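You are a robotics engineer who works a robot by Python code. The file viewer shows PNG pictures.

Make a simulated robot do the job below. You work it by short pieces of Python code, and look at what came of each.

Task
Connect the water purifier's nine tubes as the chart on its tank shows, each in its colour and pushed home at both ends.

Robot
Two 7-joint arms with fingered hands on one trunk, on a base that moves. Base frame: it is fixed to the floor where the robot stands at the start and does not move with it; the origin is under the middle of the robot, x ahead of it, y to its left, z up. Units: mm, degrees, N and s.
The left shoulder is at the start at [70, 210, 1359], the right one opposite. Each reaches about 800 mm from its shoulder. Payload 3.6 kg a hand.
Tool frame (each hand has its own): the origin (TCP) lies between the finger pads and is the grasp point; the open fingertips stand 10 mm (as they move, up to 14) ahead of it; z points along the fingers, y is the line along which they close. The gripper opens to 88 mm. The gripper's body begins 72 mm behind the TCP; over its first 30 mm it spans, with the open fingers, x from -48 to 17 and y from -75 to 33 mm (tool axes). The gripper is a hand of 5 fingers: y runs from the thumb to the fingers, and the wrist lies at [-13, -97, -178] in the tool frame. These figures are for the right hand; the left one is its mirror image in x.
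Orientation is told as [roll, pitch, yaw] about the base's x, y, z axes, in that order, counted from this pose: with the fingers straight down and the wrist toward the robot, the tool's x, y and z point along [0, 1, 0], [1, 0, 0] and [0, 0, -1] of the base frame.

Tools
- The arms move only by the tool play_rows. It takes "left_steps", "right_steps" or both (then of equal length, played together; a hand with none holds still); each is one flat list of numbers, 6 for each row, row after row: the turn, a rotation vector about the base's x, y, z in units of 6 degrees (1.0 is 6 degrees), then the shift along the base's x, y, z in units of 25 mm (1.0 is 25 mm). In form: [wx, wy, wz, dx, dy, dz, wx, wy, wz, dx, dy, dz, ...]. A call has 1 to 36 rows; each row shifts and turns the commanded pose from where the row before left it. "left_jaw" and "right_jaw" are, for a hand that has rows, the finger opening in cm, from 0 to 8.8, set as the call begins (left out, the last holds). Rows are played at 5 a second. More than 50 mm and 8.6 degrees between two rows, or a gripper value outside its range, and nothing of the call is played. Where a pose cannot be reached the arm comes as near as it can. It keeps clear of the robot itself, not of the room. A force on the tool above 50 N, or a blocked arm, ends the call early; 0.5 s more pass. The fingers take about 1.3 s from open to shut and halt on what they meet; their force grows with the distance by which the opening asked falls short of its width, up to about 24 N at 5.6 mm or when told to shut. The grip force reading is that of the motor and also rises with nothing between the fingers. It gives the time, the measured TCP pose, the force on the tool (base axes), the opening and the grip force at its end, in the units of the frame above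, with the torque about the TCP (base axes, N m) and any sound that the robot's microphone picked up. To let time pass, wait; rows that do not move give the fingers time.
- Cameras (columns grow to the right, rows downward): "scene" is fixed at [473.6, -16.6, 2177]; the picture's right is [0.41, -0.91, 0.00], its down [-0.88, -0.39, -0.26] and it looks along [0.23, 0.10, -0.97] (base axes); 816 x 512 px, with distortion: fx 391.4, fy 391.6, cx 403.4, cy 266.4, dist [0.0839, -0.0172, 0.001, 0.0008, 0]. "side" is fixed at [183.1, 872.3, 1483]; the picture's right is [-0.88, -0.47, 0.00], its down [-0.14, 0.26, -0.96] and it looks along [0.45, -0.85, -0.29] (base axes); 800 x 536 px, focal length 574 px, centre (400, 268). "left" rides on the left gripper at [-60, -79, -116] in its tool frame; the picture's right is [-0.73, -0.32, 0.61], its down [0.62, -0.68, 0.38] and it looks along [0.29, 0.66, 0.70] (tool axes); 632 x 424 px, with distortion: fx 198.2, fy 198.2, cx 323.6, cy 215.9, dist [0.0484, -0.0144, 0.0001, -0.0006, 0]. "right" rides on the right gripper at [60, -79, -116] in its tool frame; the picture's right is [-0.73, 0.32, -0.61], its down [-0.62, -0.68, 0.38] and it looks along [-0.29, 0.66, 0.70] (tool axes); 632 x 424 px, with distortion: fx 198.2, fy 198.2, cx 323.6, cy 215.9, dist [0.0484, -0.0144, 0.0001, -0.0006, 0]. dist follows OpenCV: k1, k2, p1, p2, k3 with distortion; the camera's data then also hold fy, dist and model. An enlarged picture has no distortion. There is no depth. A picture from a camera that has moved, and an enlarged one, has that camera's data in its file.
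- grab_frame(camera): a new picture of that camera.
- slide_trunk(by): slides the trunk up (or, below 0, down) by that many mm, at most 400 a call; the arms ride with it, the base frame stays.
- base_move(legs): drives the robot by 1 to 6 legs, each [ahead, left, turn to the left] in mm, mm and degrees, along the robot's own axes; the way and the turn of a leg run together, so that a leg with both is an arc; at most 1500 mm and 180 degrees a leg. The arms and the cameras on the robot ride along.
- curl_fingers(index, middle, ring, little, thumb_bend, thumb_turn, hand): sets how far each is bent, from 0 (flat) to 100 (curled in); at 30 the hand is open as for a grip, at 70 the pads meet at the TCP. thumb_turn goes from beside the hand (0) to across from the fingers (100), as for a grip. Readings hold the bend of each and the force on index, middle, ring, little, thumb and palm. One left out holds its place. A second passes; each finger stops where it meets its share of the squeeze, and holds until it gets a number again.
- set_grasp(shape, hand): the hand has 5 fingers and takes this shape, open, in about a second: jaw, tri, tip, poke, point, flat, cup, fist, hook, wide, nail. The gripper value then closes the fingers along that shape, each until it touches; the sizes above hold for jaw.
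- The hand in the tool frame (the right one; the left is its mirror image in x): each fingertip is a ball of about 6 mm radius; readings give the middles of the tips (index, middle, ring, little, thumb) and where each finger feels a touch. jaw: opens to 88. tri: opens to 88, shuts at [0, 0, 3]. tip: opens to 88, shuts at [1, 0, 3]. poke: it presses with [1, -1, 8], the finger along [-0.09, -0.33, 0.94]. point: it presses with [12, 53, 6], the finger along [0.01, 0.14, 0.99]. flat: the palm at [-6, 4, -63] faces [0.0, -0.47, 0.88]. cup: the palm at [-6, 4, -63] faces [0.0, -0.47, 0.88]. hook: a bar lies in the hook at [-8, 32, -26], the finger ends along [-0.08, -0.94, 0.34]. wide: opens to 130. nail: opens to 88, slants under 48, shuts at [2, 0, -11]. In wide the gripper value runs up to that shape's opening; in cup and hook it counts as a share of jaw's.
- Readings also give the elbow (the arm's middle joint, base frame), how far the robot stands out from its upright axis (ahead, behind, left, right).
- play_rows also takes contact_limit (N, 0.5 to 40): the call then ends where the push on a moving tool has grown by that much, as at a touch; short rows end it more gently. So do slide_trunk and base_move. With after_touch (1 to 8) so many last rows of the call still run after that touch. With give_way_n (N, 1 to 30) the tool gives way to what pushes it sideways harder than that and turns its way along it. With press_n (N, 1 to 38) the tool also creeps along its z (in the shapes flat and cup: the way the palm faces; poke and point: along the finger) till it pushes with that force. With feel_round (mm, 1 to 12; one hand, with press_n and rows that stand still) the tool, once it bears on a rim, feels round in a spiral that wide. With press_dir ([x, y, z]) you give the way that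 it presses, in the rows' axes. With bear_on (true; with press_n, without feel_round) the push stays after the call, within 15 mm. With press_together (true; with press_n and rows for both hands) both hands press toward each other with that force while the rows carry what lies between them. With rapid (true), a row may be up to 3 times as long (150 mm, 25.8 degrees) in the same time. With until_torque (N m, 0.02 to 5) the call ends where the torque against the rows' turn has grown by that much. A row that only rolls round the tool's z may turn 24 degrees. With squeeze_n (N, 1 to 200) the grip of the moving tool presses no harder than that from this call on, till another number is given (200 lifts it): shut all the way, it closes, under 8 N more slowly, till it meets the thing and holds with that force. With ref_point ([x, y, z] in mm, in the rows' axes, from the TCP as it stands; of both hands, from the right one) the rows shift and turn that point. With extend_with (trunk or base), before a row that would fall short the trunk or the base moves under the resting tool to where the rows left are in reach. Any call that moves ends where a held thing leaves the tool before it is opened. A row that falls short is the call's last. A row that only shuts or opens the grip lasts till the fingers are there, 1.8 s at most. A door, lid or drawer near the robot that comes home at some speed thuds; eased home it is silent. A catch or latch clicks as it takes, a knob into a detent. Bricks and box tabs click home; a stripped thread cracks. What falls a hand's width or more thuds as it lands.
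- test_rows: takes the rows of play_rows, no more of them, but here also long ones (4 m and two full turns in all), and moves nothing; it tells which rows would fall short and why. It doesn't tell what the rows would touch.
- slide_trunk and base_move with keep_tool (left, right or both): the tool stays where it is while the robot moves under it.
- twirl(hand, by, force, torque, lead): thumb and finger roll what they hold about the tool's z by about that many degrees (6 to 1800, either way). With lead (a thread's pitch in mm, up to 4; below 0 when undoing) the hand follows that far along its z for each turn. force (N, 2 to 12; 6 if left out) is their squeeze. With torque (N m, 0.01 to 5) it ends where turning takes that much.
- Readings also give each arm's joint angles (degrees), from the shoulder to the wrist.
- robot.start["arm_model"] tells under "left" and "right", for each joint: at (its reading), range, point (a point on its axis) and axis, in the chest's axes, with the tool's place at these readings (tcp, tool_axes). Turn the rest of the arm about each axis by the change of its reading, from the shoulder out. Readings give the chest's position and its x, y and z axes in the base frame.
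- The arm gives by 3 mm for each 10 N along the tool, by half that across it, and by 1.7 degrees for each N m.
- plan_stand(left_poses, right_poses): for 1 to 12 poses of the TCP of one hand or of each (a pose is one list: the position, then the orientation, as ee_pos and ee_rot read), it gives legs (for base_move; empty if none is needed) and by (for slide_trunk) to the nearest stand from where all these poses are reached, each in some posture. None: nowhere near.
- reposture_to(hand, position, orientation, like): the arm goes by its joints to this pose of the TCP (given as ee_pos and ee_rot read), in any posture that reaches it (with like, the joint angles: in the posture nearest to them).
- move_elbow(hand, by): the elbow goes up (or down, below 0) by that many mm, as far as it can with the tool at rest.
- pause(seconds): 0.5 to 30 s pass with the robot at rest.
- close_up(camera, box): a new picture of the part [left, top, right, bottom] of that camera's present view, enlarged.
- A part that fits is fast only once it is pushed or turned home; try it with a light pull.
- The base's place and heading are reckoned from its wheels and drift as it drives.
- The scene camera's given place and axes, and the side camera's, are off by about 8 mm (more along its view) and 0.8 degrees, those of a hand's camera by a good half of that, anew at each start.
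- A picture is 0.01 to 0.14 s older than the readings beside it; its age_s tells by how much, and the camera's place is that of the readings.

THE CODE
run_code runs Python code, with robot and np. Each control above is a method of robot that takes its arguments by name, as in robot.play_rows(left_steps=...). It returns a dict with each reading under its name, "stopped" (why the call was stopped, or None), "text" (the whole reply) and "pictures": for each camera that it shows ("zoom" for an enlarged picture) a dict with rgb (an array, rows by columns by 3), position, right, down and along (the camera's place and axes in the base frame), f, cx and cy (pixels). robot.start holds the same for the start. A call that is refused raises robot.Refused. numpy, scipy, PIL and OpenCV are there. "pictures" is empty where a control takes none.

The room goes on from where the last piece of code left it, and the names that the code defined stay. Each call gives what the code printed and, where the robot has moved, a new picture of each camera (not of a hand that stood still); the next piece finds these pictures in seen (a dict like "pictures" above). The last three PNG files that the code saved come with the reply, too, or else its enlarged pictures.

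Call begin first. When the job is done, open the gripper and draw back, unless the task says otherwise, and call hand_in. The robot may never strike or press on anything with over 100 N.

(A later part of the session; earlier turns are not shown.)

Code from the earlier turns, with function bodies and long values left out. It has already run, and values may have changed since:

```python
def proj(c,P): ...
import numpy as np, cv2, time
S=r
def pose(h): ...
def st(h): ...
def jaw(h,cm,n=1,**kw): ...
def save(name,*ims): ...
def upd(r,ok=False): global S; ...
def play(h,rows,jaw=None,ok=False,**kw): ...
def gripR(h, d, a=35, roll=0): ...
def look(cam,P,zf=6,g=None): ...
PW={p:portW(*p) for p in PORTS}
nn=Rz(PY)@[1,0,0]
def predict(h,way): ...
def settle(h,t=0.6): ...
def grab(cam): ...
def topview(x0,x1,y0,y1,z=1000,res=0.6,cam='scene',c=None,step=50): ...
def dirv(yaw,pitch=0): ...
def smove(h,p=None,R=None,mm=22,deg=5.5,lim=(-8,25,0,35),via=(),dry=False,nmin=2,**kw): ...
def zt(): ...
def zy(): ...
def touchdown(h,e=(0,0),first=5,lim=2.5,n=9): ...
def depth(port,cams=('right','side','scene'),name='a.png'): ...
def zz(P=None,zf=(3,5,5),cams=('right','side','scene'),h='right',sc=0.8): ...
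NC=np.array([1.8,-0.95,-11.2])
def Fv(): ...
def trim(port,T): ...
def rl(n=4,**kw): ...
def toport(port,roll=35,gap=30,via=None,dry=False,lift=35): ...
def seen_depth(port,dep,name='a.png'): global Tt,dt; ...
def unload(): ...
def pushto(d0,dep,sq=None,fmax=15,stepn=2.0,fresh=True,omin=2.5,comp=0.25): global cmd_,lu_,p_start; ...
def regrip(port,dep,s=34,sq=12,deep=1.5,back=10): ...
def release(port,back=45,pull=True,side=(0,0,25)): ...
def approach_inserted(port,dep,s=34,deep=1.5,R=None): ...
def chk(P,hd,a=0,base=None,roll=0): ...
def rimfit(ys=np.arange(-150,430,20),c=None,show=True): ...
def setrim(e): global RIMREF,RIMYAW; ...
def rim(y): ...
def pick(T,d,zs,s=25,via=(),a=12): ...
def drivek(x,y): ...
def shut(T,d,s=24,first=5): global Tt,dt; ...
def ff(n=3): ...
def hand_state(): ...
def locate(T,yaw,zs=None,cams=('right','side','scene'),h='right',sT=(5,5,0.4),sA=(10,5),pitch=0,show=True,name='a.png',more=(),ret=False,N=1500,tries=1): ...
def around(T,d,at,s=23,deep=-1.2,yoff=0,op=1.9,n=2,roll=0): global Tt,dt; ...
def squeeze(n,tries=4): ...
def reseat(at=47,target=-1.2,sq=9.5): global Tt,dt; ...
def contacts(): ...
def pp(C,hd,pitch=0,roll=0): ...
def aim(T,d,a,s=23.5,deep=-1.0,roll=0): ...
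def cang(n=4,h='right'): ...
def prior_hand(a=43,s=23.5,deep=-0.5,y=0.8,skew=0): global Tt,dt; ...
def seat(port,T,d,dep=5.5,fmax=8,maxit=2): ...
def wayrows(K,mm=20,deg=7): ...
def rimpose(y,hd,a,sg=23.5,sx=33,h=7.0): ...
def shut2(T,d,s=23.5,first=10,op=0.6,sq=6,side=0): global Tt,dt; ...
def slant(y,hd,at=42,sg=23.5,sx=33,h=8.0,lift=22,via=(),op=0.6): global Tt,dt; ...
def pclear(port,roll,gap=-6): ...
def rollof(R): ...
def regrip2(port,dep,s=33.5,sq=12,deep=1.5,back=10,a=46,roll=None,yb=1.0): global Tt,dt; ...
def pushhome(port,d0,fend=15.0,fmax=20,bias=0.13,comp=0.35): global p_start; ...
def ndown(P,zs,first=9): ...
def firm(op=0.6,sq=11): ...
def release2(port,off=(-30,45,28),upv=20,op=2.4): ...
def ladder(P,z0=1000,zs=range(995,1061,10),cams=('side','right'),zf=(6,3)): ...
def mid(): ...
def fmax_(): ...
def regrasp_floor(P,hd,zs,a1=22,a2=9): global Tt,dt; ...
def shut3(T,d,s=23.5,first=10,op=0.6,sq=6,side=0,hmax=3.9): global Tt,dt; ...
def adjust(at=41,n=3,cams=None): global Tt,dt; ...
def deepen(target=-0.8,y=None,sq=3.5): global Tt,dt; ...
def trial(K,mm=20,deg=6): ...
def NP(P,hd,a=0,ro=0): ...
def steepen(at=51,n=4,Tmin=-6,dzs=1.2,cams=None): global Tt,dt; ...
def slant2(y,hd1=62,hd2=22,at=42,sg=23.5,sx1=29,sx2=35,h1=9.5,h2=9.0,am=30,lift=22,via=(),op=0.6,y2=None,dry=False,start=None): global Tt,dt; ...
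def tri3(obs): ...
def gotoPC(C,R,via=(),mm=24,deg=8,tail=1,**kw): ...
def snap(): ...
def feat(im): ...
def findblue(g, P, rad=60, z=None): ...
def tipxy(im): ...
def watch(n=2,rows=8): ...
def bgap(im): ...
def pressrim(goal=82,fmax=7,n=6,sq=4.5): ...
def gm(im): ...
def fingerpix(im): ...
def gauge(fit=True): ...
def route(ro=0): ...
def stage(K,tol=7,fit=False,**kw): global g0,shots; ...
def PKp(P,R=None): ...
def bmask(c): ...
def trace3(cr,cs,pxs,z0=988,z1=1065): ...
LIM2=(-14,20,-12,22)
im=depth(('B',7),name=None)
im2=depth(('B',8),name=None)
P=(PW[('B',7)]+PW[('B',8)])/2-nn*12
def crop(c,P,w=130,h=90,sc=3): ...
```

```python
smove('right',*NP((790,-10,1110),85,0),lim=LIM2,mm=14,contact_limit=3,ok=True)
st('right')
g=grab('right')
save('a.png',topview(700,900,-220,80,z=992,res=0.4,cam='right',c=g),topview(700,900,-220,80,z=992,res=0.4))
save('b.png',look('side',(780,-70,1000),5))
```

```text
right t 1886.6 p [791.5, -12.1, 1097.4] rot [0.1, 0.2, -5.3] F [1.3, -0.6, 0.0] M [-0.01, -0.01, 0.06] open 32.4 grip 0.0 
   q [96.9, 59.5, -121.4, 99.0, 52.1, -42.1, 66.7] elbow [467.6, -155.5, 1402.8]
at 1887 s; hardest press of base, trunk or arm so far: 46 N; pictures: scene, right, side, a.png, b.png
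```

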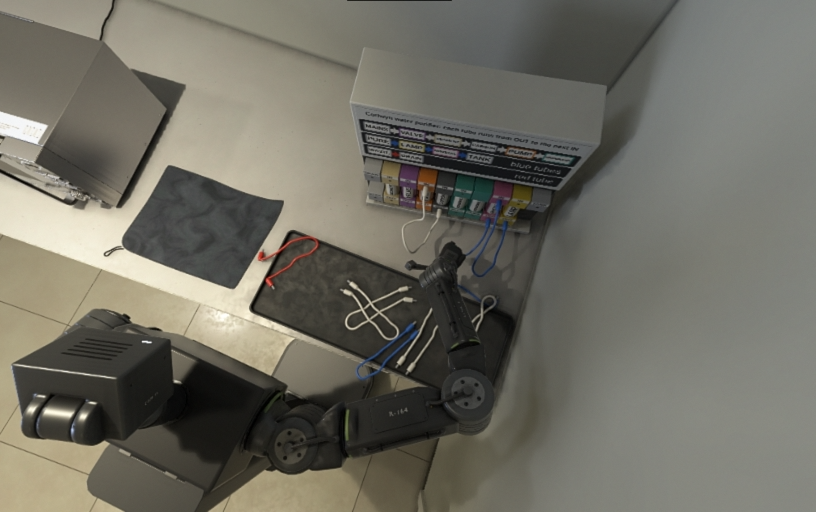

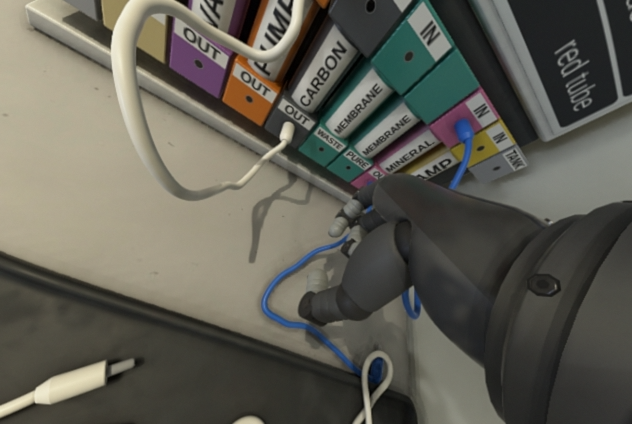

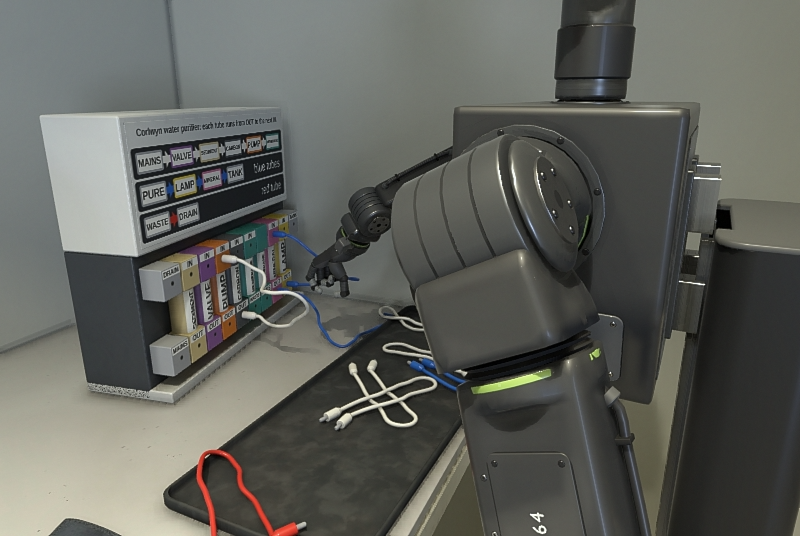

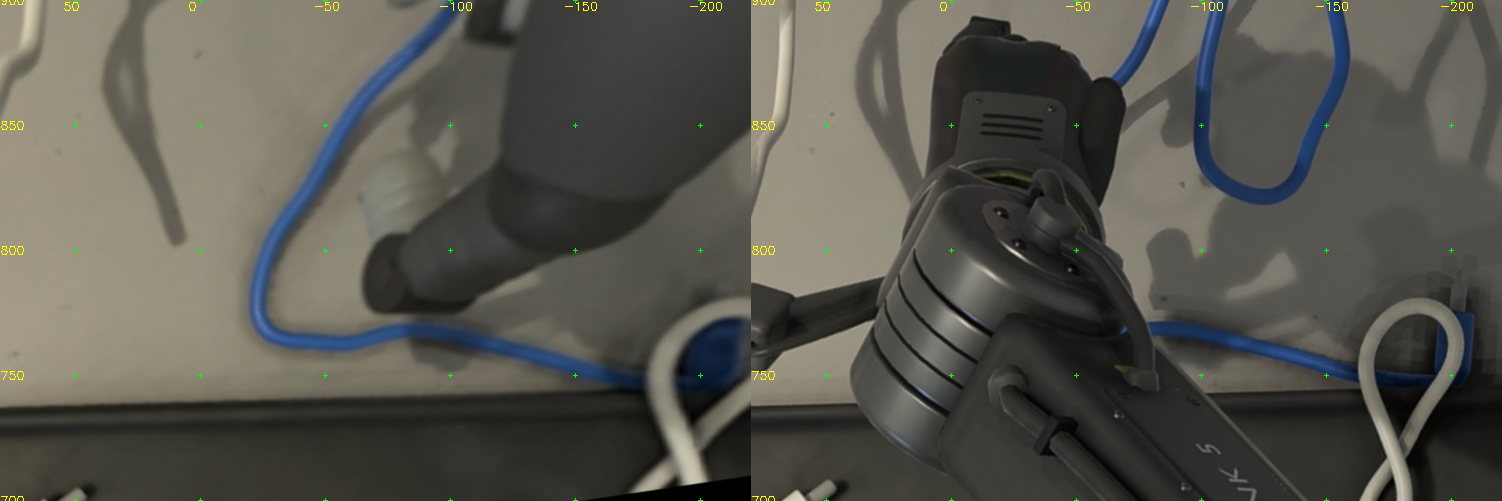

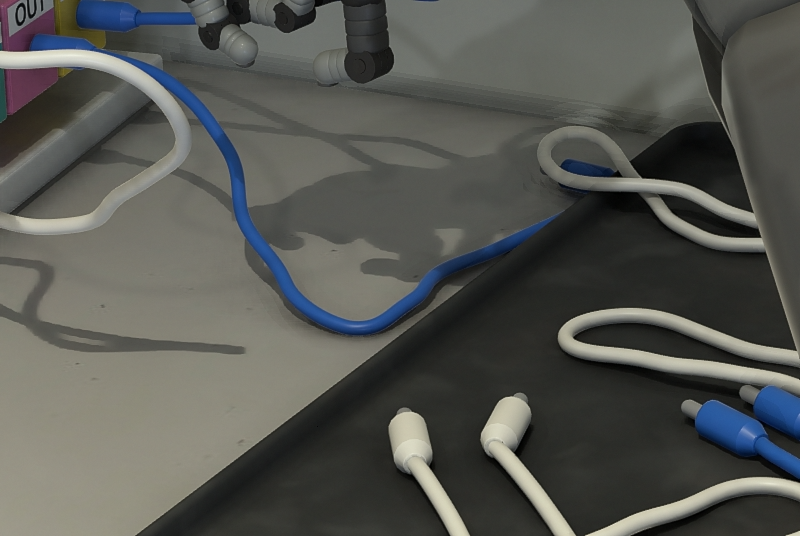

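```python
jaw('right',0.2,3)
smove('right',*NP((753,-88,1025),6,14),via=[NP((760,-50,1085),30,10),NP((753,-88,1060),6,14)],lim=LIM2,mm=14,contact_limit=4,ok=True)
settle('right',0.5)
st('right'); print(rim(-88),zt())
save('a.png',*zz((755,-88,1000),zf=(3,6,6)))
```

```text
right t 1895.3 p [754.4, -88.2, 1014.4] rot [14.0, -0.1, -83.8] F [0.9, 0.0, -0.6] M [-0.02, 0.02, 0.01] open 1.7 grip 0.0 
   q [79.4, 54.0, -114.7, 92.2, 42.6, -75.0, 146.3] elbow [488.3, -136.5, 1348.0]
[ 735.65  -88.   1007.2 ] 989.095379960503
at 1895 s; hardest press of base, trunk or arm so far: 46 N; pictures: scene, right, side, a.png
```

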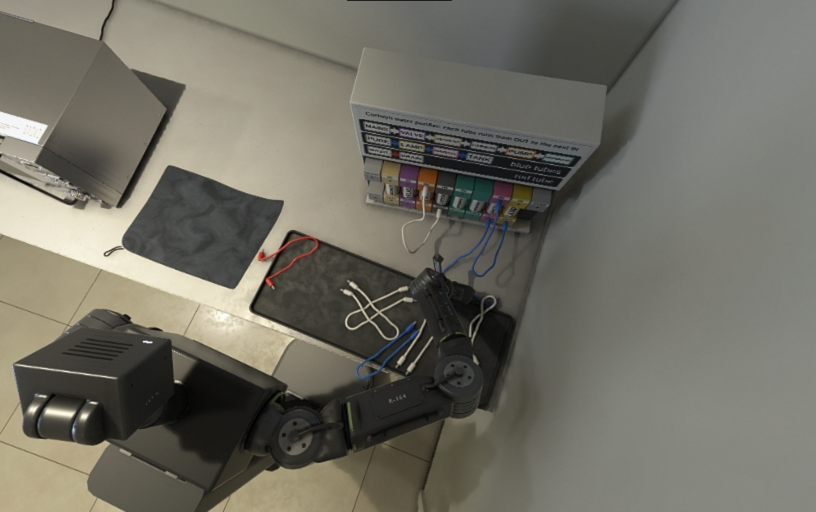

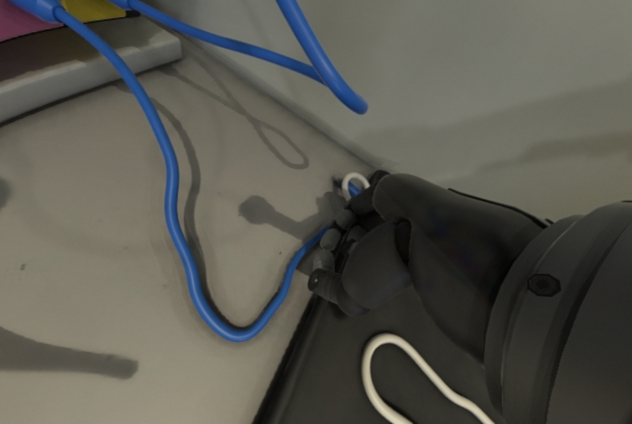

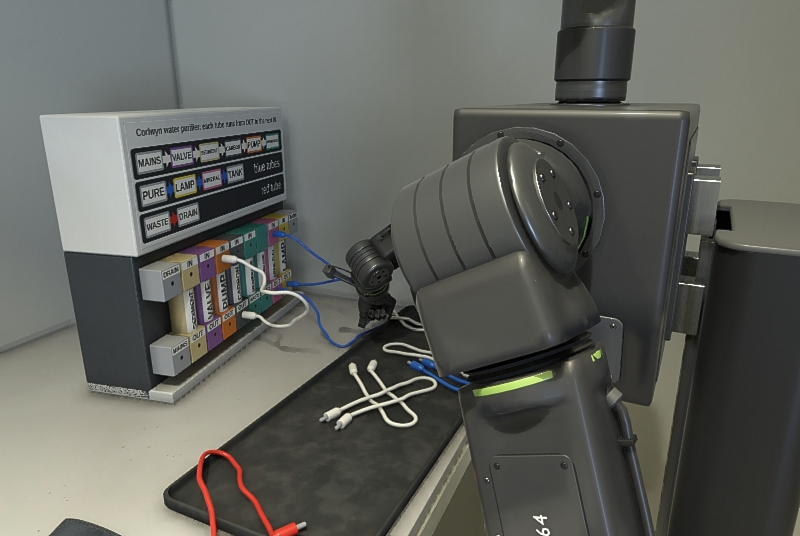

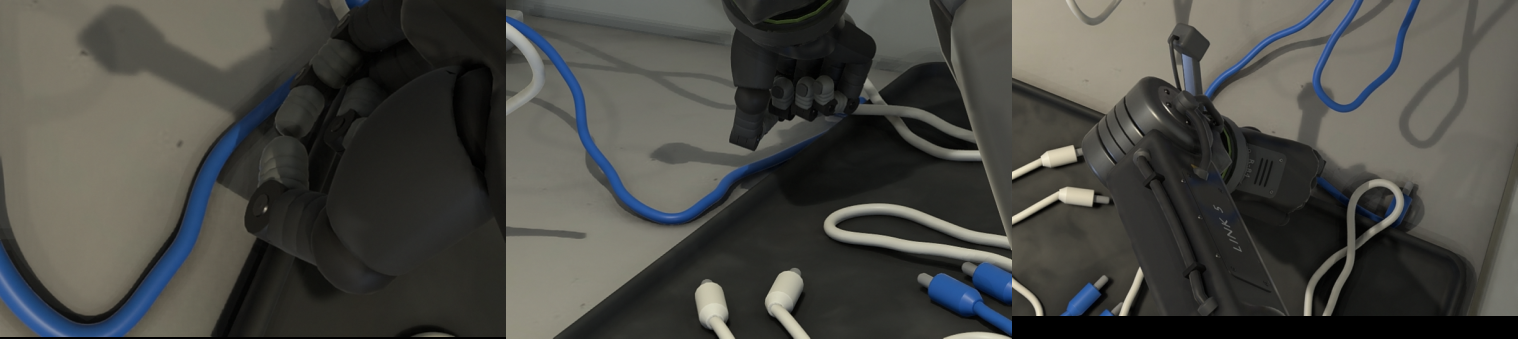

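```python
touchdown('right',(-2,0),first=22,lim=2.5,n=8); p,R=pose('right'); print('NC',p+R@NC,ff())
play('right',[[0,0,0,0,0,1.5/25]]+[[0,0,0,10/25,0,0]]*5+[[0]*6],contact_limit=4,ok=True); p,R=pose('right'); print('NC',p+R@NC,ff())
save('a.png',*zz((790,-88,1000),zf=(2,6,6)))
```

```text
>> stopped in row 4 (right hand): the force on the tool changed by as much as was asked; the commanded pose now lies on the row's line, as far along as the tool got
NC [ 750.64  -88.04 1004.  ] I 0.0 M 0.1 T 0.9 o 2.0
NC [ 799.14  -86.74 1006.3 ] I 0.0 M 0.0 T 0.0 o 2.1
at 1900 s; hardest press of base, trunk or arm so far: 46 N; pictures: scene, right, side, a.png
```

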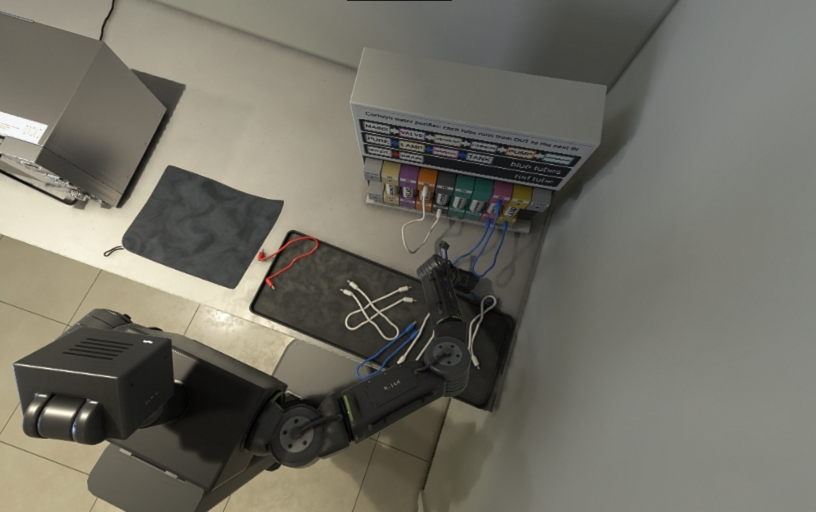

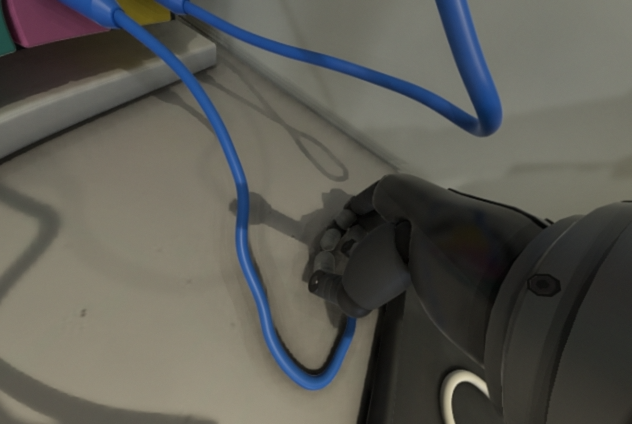

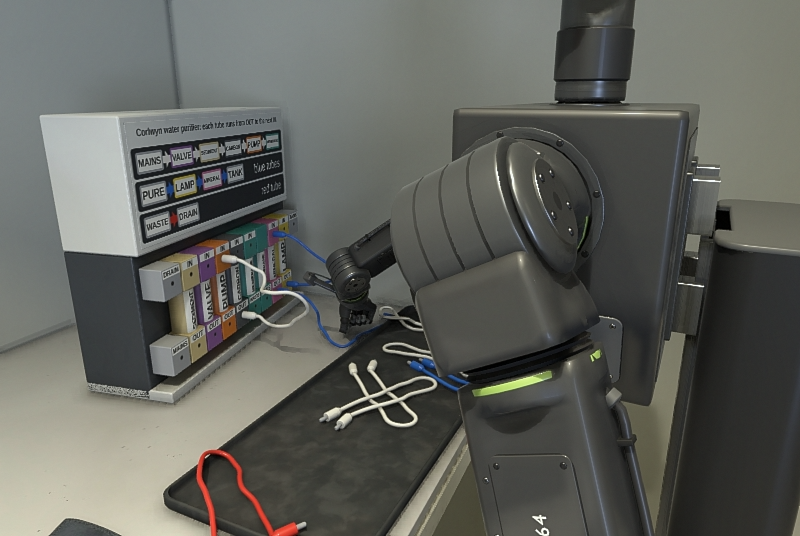

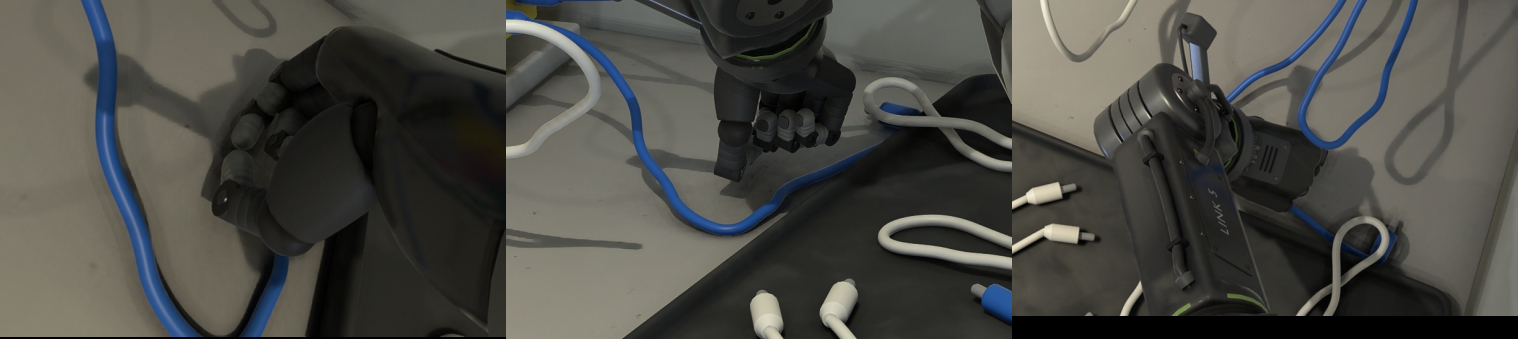

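```python
smove('right',*NP((765,-70,1070),35,5),via=[NP((770,-80,1030),15,12)],lim=LIM2,mm=14,contact_limit=4,ok=True)
upd(robot.set_grasp(shape='poke',hand='right')); print(S['right_fingertips'])
PK=np.array([1,-1,8.]); 
def KP(P,hd,a=0,ro=0): R=gripR('right',dirv(hd),a,ro); return np.array(P,float)-R@PK,R
smove('right',*KP((753,-88,1012),40,5),lim=LIM2,mm=14,contact_limit=4,ok=True); settle('right',0.4)
save('a.png',*zz((755,-88,1010),zf=(3,6,6)))
```

```text
[[0.6, 3.4, 3.5], [-7.8, -2.9, -36.5], [-20.7, -6.4, -39.4], [-33.1, -7.1, -46.0], [8.9, 1.4, -32.8]]
Traceback (most recent call last):
  File "code370", line 5, in <module>
    smove('right',*KP((753,-88,1012),40,5),lim=LIM2,mm=14,contact_limit=4,ok=True); settle('right',0.4)
                                                                                    ~~~~~~^^^^^^^^^^^^^
  File "code19", line 46, in settle
    def settle(h,t=0.6): upd(robot.pause(seconds=t))
                             ~~~~~~~~~~~^^^^^^^^^^^
Refused: 0.4 is not a number from 0.5 to 30
at 1908 s; hardest press of base, trunk or arm so far: 46 N; pictures: scene, right, side
```

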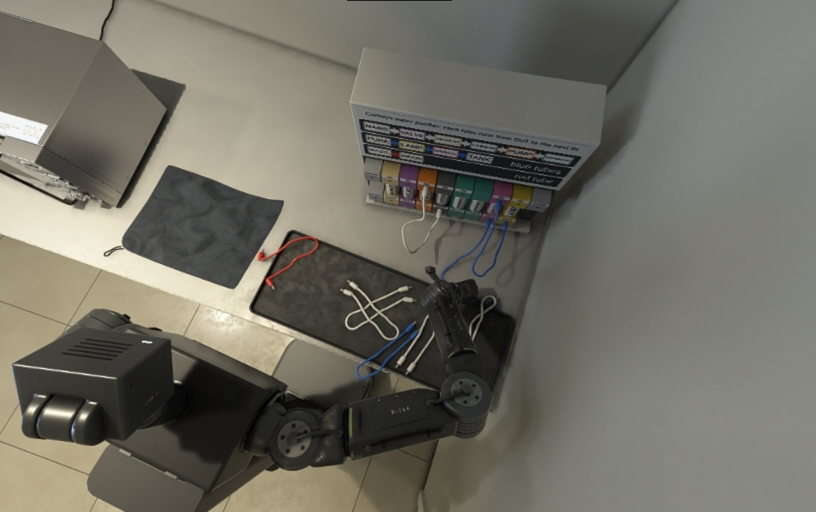

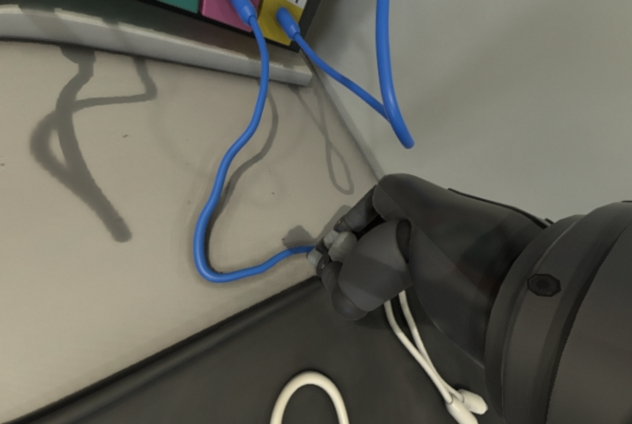

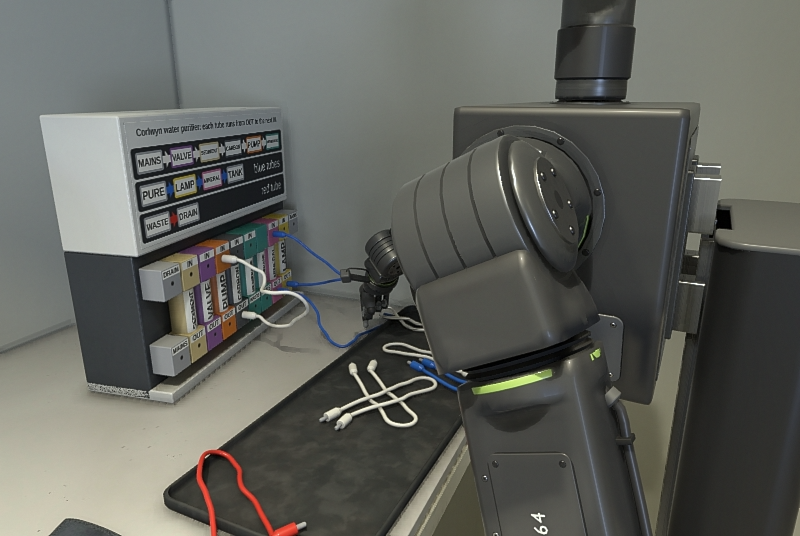

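```python
touchdown('right',(-1,0),first=16,lim=2.0,n=8); p,R=pose('right'); print('tip',p+R@PK,ff())
if (p+R@PK)[2]<zt()+3:
    play('right',[[0,0,0,0,0,1.2/25]]+[[0,0,0,10/25,2/25,0]]*5+[[0]*6],contact_limit=4,ok=True); p,R=pose('right'); print('tip',p+R@PK,ff())
    play('right',[[0,0,0,-6/25,0,0],[0,0,0,-6/25,0,10/25],[0,0,0,-10/25,10/25,20/25],[0,0,0,-10/25,20/25,20/25],[0,0,0,0,20/25,20/25]],contact_limit=4,ok=True)
g=grab('right')
save('a.png',topview(700,900,-220,80,z=992,res=0.4,cam='right',c=g),topview(700,900,-220,80,z=992,res=0.4))
```

```text
>> stopped in row 8 (right hand): the force on the tool changed by as much as was asked; the commanded pose now lies on the row's line, as far along as the tool got
tip [752.51 -89.38 990.71] I 1.7 M 0.1 T 0.1 o 0.1
tip [802.15 -79.66 991.51] I 0.0 M 0.0 T 0.0 o 0.1
at 1918 s; hardest press of base, trunk or arm so far: 46 N; pictures: scene, right, side, a.png
```

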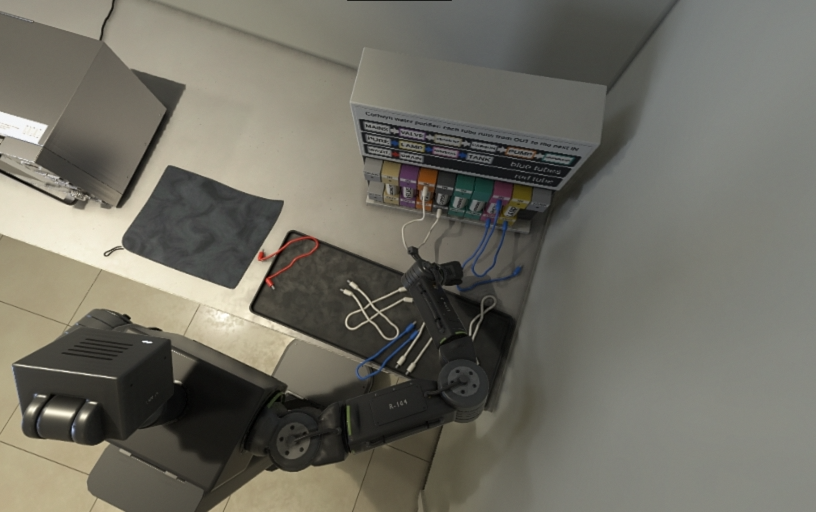

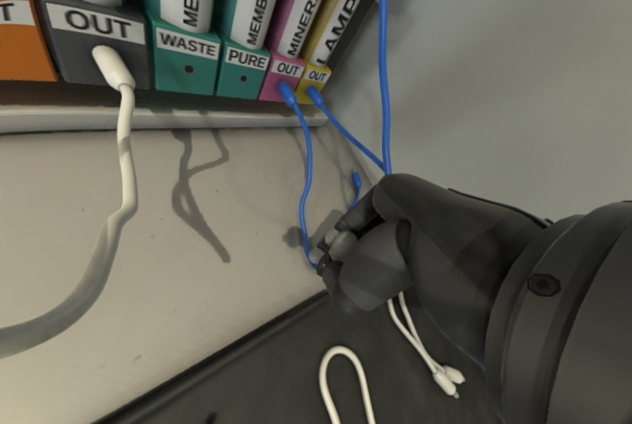

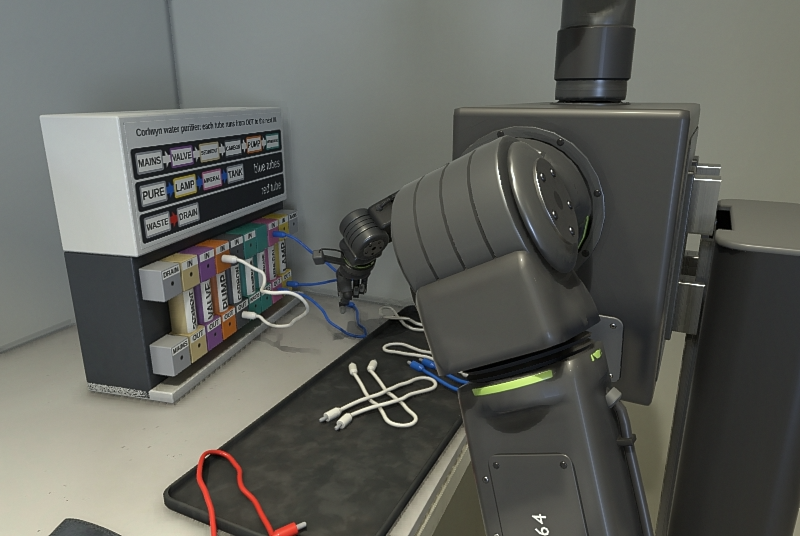

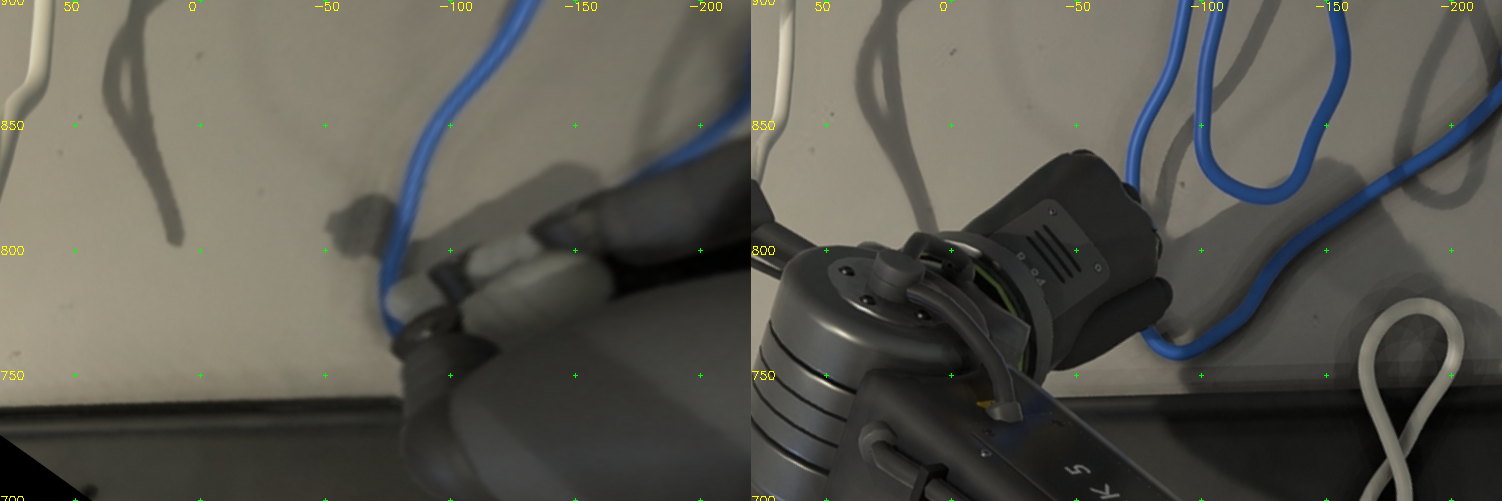

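```python
upd(robot.set_grasp(shape='nail',hand='right')); jaw('right',2.2,2)
save('a.png',topview(740,940,-290,-60,z=992,res=0.3,step=20))
for hd in (95,105):
    smove('right',*NP((842,-192,1000),hd,0),via=[NP((750,-110,1100),70,0),NP((790,-190,1100),hd,0),NP((842,-196,1060),hd,0)],dry=True)
for P,hd in (((780,-30,1170),165),((815,-10,1000),165),((800,-30,1170),150)):
    print(predict('right',[NP((750,-110,1100),70,0),NP((760,-80,1170),110,0),NP(P,hd,0)]))
```

```text
rows 18 clear [  2.5   75.7  115.26  14.73] margin 13 [ 65.41  43.34 -97.57  25.67 133.83 -32.56 -45.9 ] [ 510.63  -95.36 1290.39] every row is in reach
rows 20 clear [  2.5   75.7  113.96  -1.72] margin 9 [ 64.14  37.1  -94.26  10.72 143.52 -43.81 -66.8 ] [ 526.63  -67.86 1278.71] right hand would fall short: row 19 (row 19: the arm is stretched; short by 12.0 mm and 0.0 degrees; the last pose is in reach with the trunk moved by -50.0 mm; with extend_with the robot looks for a place from which the rows are in reach)
(array([102.5 , 175.7 , 122.24,  53.46]), np.float64(15.935925804907228), array([  93.27,   56.5 , -107.23,   67.99,  134.21,  -65.06,  -77.63]), array([ 483.41, -146.18, 1397.2 ]))
(array([ 2.5 , 75.7 , 83.79, 53.46]), np.float64(16.089386110081136), array([  68.11,   32.42,  -98.72,   27.08,  141.12,  -64.91, -100.1 ]), array([ 544.82,  -46.39, 1288.65]))
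(array([102.5 , 175.7 , 102.42,  53.46]), np.float64(25.798971469489175), array([  94.23,   57.25, -108.42,   70.62,  130.42,  -55.2 ,  -62.56]), array([ 480.06, -148.74, 1399.61]))
at 1921 s; hardest press of base, trunk or arm so far: 46 N; pictures: scene, right, side, a.png
```

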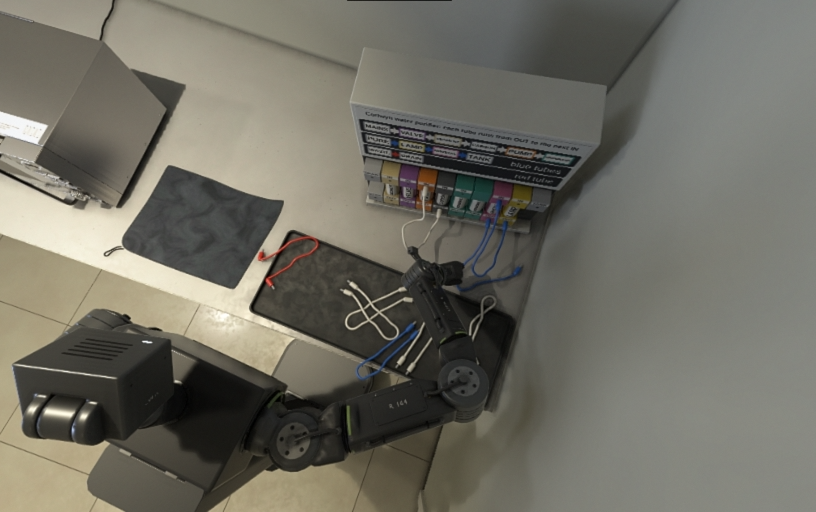

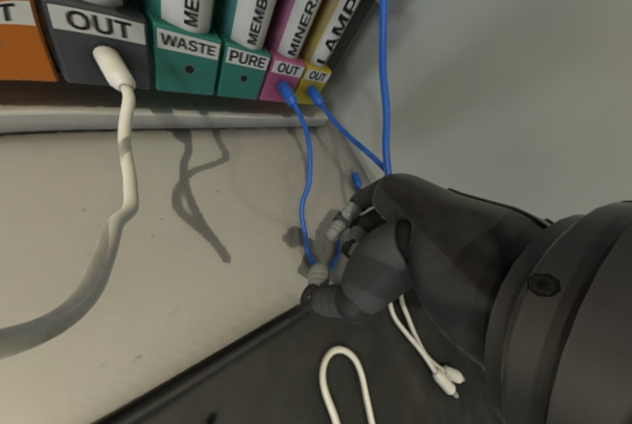

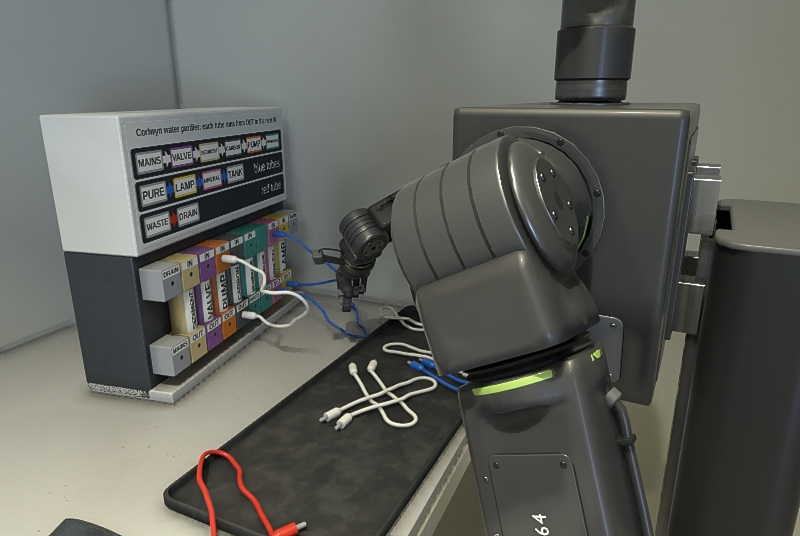

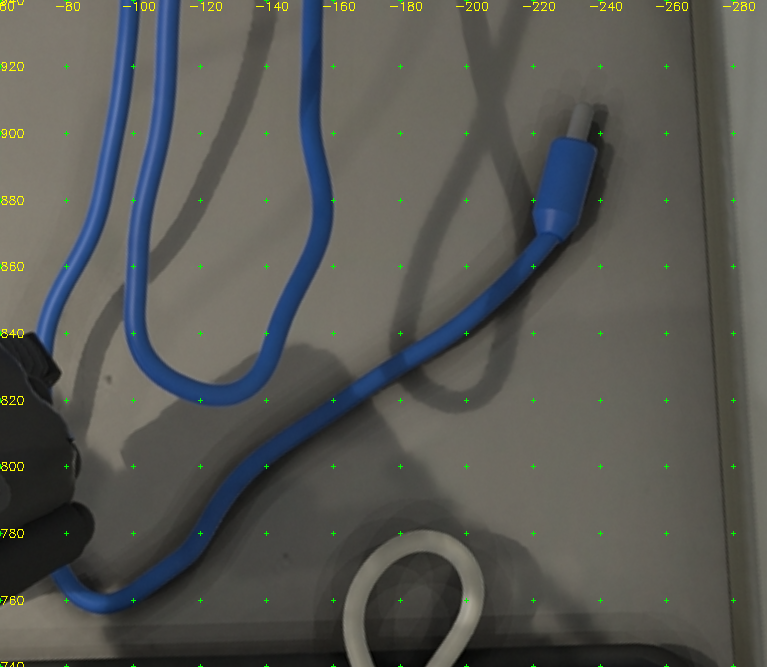

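```python
jaw('right',2.0,2)
smove('right',*NP((834,-185,1010),88,0),via=[NP((745,-90,1110),65,0),NP((760,-175,1115),85,0),NP((832,-188,1090),88,0)],lim=LIM2,mm=18,contact_limit=4,ok=True); settle('right',0.5)
st('right')
save('a.png',*zz((834,-185,1000),zf=(3,6,6)))
```

```text
right t 1935.4 p [835.2, -186.0, 998.4] rot [-0.1, 0.0, -2.0] F [-0.4, 0.2, 0.0] M [0.0, 0.0, 0.01] open 19.9 grip 0.0 
   q [69.4, 51.4, -103.5, 44.8, 113.1, -23.7, -15.4] elbow [486.8, -125.2, 1314.3]
at 1935 s; hardest press of base, trunk or arm so far: 46 N; pictures: scene, right, side, a.png
```

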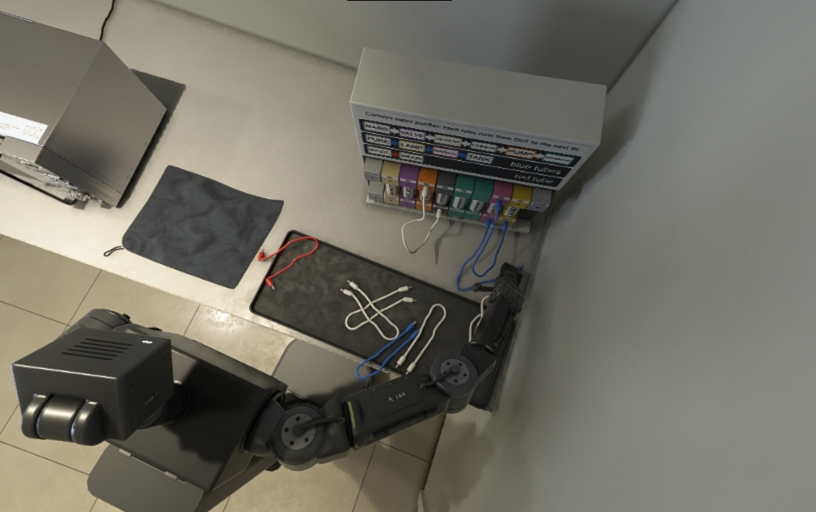

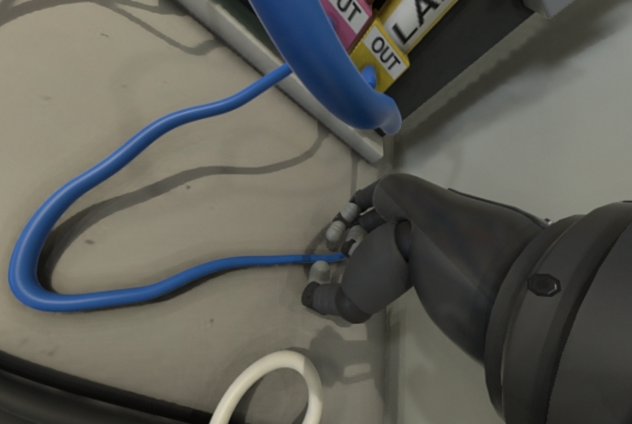

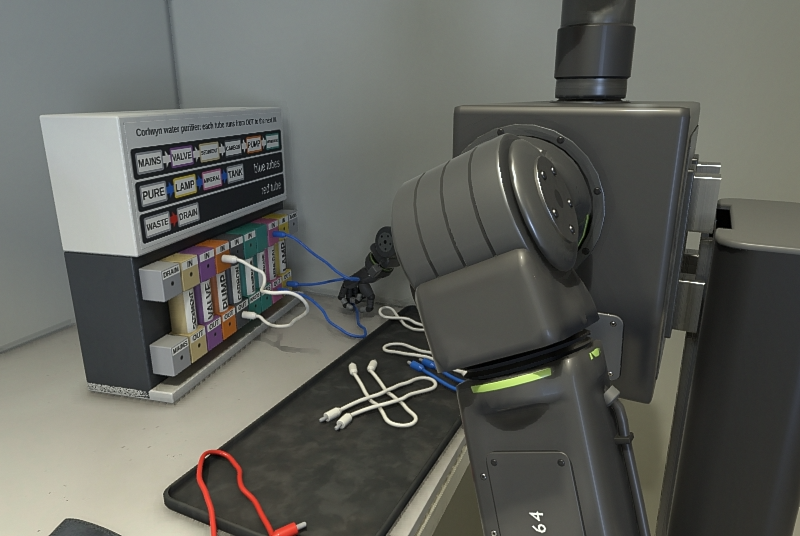

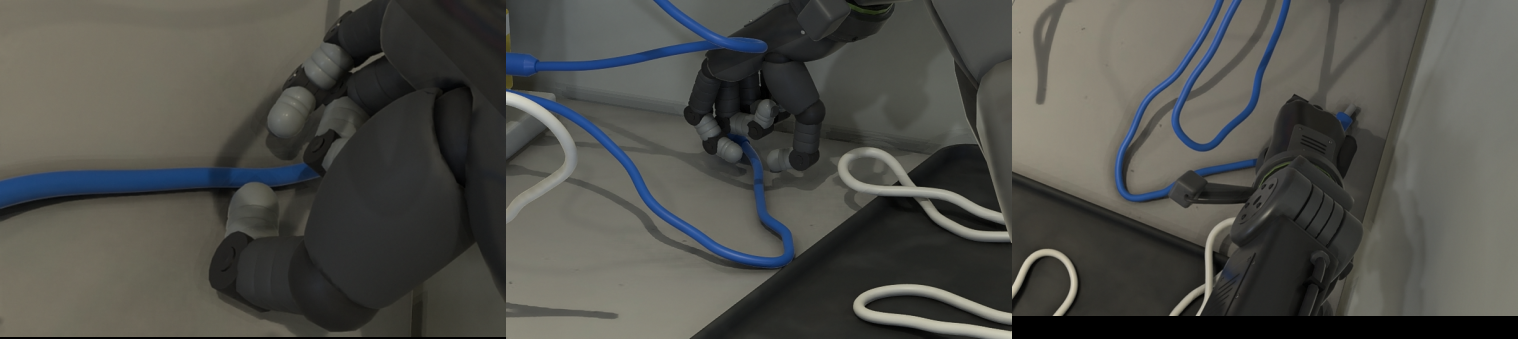

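```python
ndown((834,-185),zt(),first=8)
r=smove('right',*NP((745,-140,1150),95,0),via=[NP((830,-185,1020),88,0),NP((775,-185,1065),86,0),NP((745,-170,1105),88,0)],lim=LIM2,mm=16,contact_limit=4,ok=True)
st('right')
save('a.png',*zz((770,-130,1100),zf=(1,3.5,3.5)))
```

```text
>> stopped in row 7 (right hand): the force on the tool changed by as much as was asked; the commanded pose now lies on the row's line, as far along as the tool got
  tips [[3.2, 5.9, -10.0], [-7.3, -1.6, -47.5], [2.0, -9.0, -11.4]] touch [[6.3, 4.2, -4.2], [-0.7, -5.6, -3.6]] f [2.1, 0.1, 0.0, 0.1, 0.6, 0.1] open 2.2 grip 4.6 t 1940.1
right t 1948.6 p [747.6, -142.7, 1137.0] rot [0.0, 0.0, 4.9] F [1.4, 1.5, 0.5] M [0.02, -0.03, 0.02] open 0.6 grip 5.1 
   q [94.8, 79.9, -110.0, 94.2, 81.1, -38.3, 13.6] elbow [368.4, -198.5, 1394.1]
at 1949 s; hardest press of base, trunk or arm so far: 46 N; pictures: scene, right, side, a.png
```

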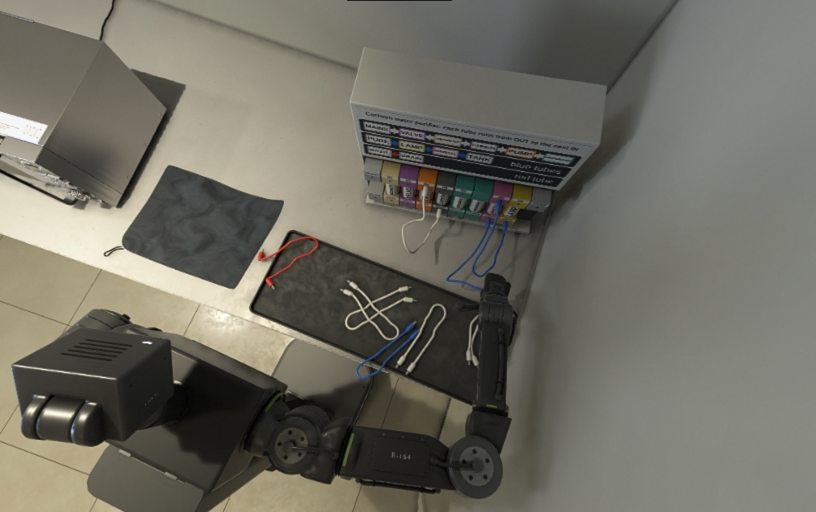

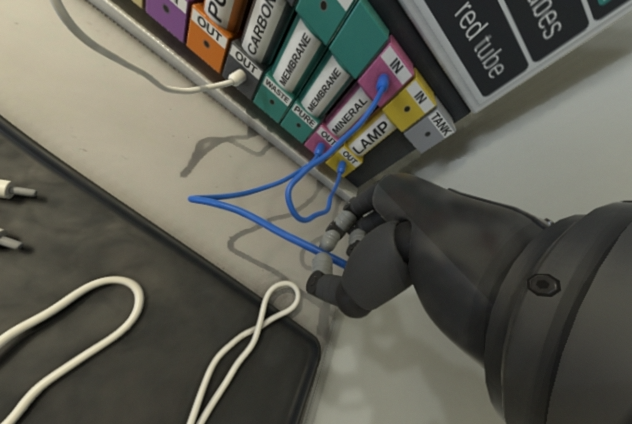

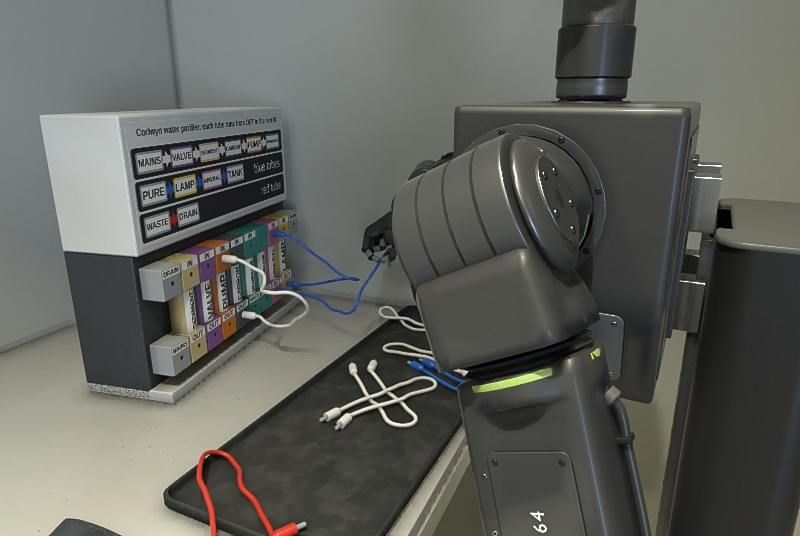

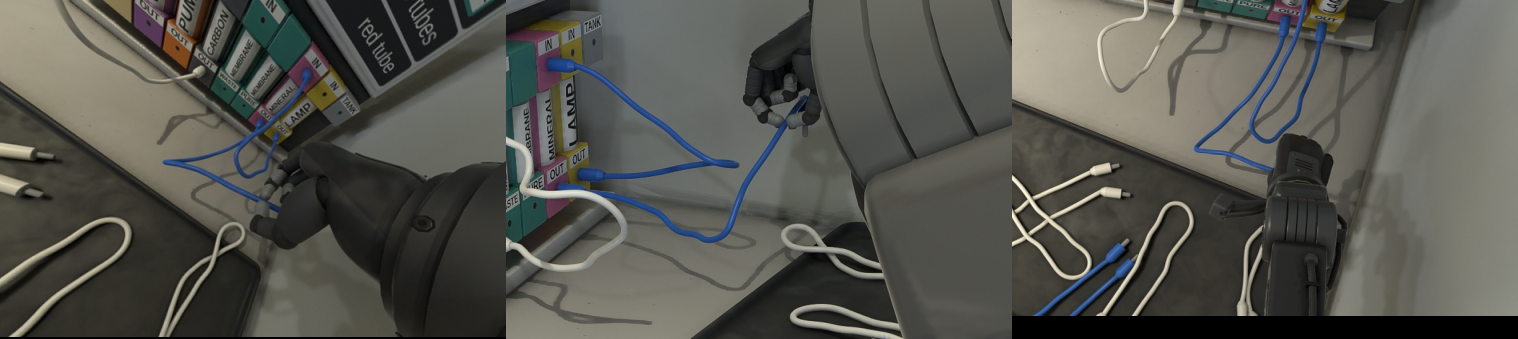

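```python
K=[NP((755,-100,1190),120,-15),NP((775,-45,1200),150,-25),NP((800,20,1165),172,-28)]
smove('right',*K[-1],via=K[:-1],dry=True)
r=smove('right',*K[-1],via=K[:-1],lim=LIM2,mm=16,contact_limit=4,ok=True)
st('right')
save('a.png',*zz((810,-30,1100),zf=(1,3.5,3.5)))
```

```text
rows 18 clear [153.4  226.44 115.05  44.68] margin 37 [  87.97   62.98 -101.4    90.13  116.47  -37.43  -80.88] [ 455.4  -167.28 1385.66] every row is in reach
right t 1957.7 p [807.9, 20.5, 1157.1] rot [-27.9, -0.1, 81.9] F [0.4, 0.0, -1.0] M [-0.01, 0.01, -0.01] open 0.9 grip 4.8 
   q [88.5, 63.2, -101.8, 90.2, 116.8, -37.5, -81.0] elbow [456.6, -165.5, 1388.3]
at 1959 s; hardest press of base, trunk or arm so far: 46 N; pictures: scene, right, side, a.png
```

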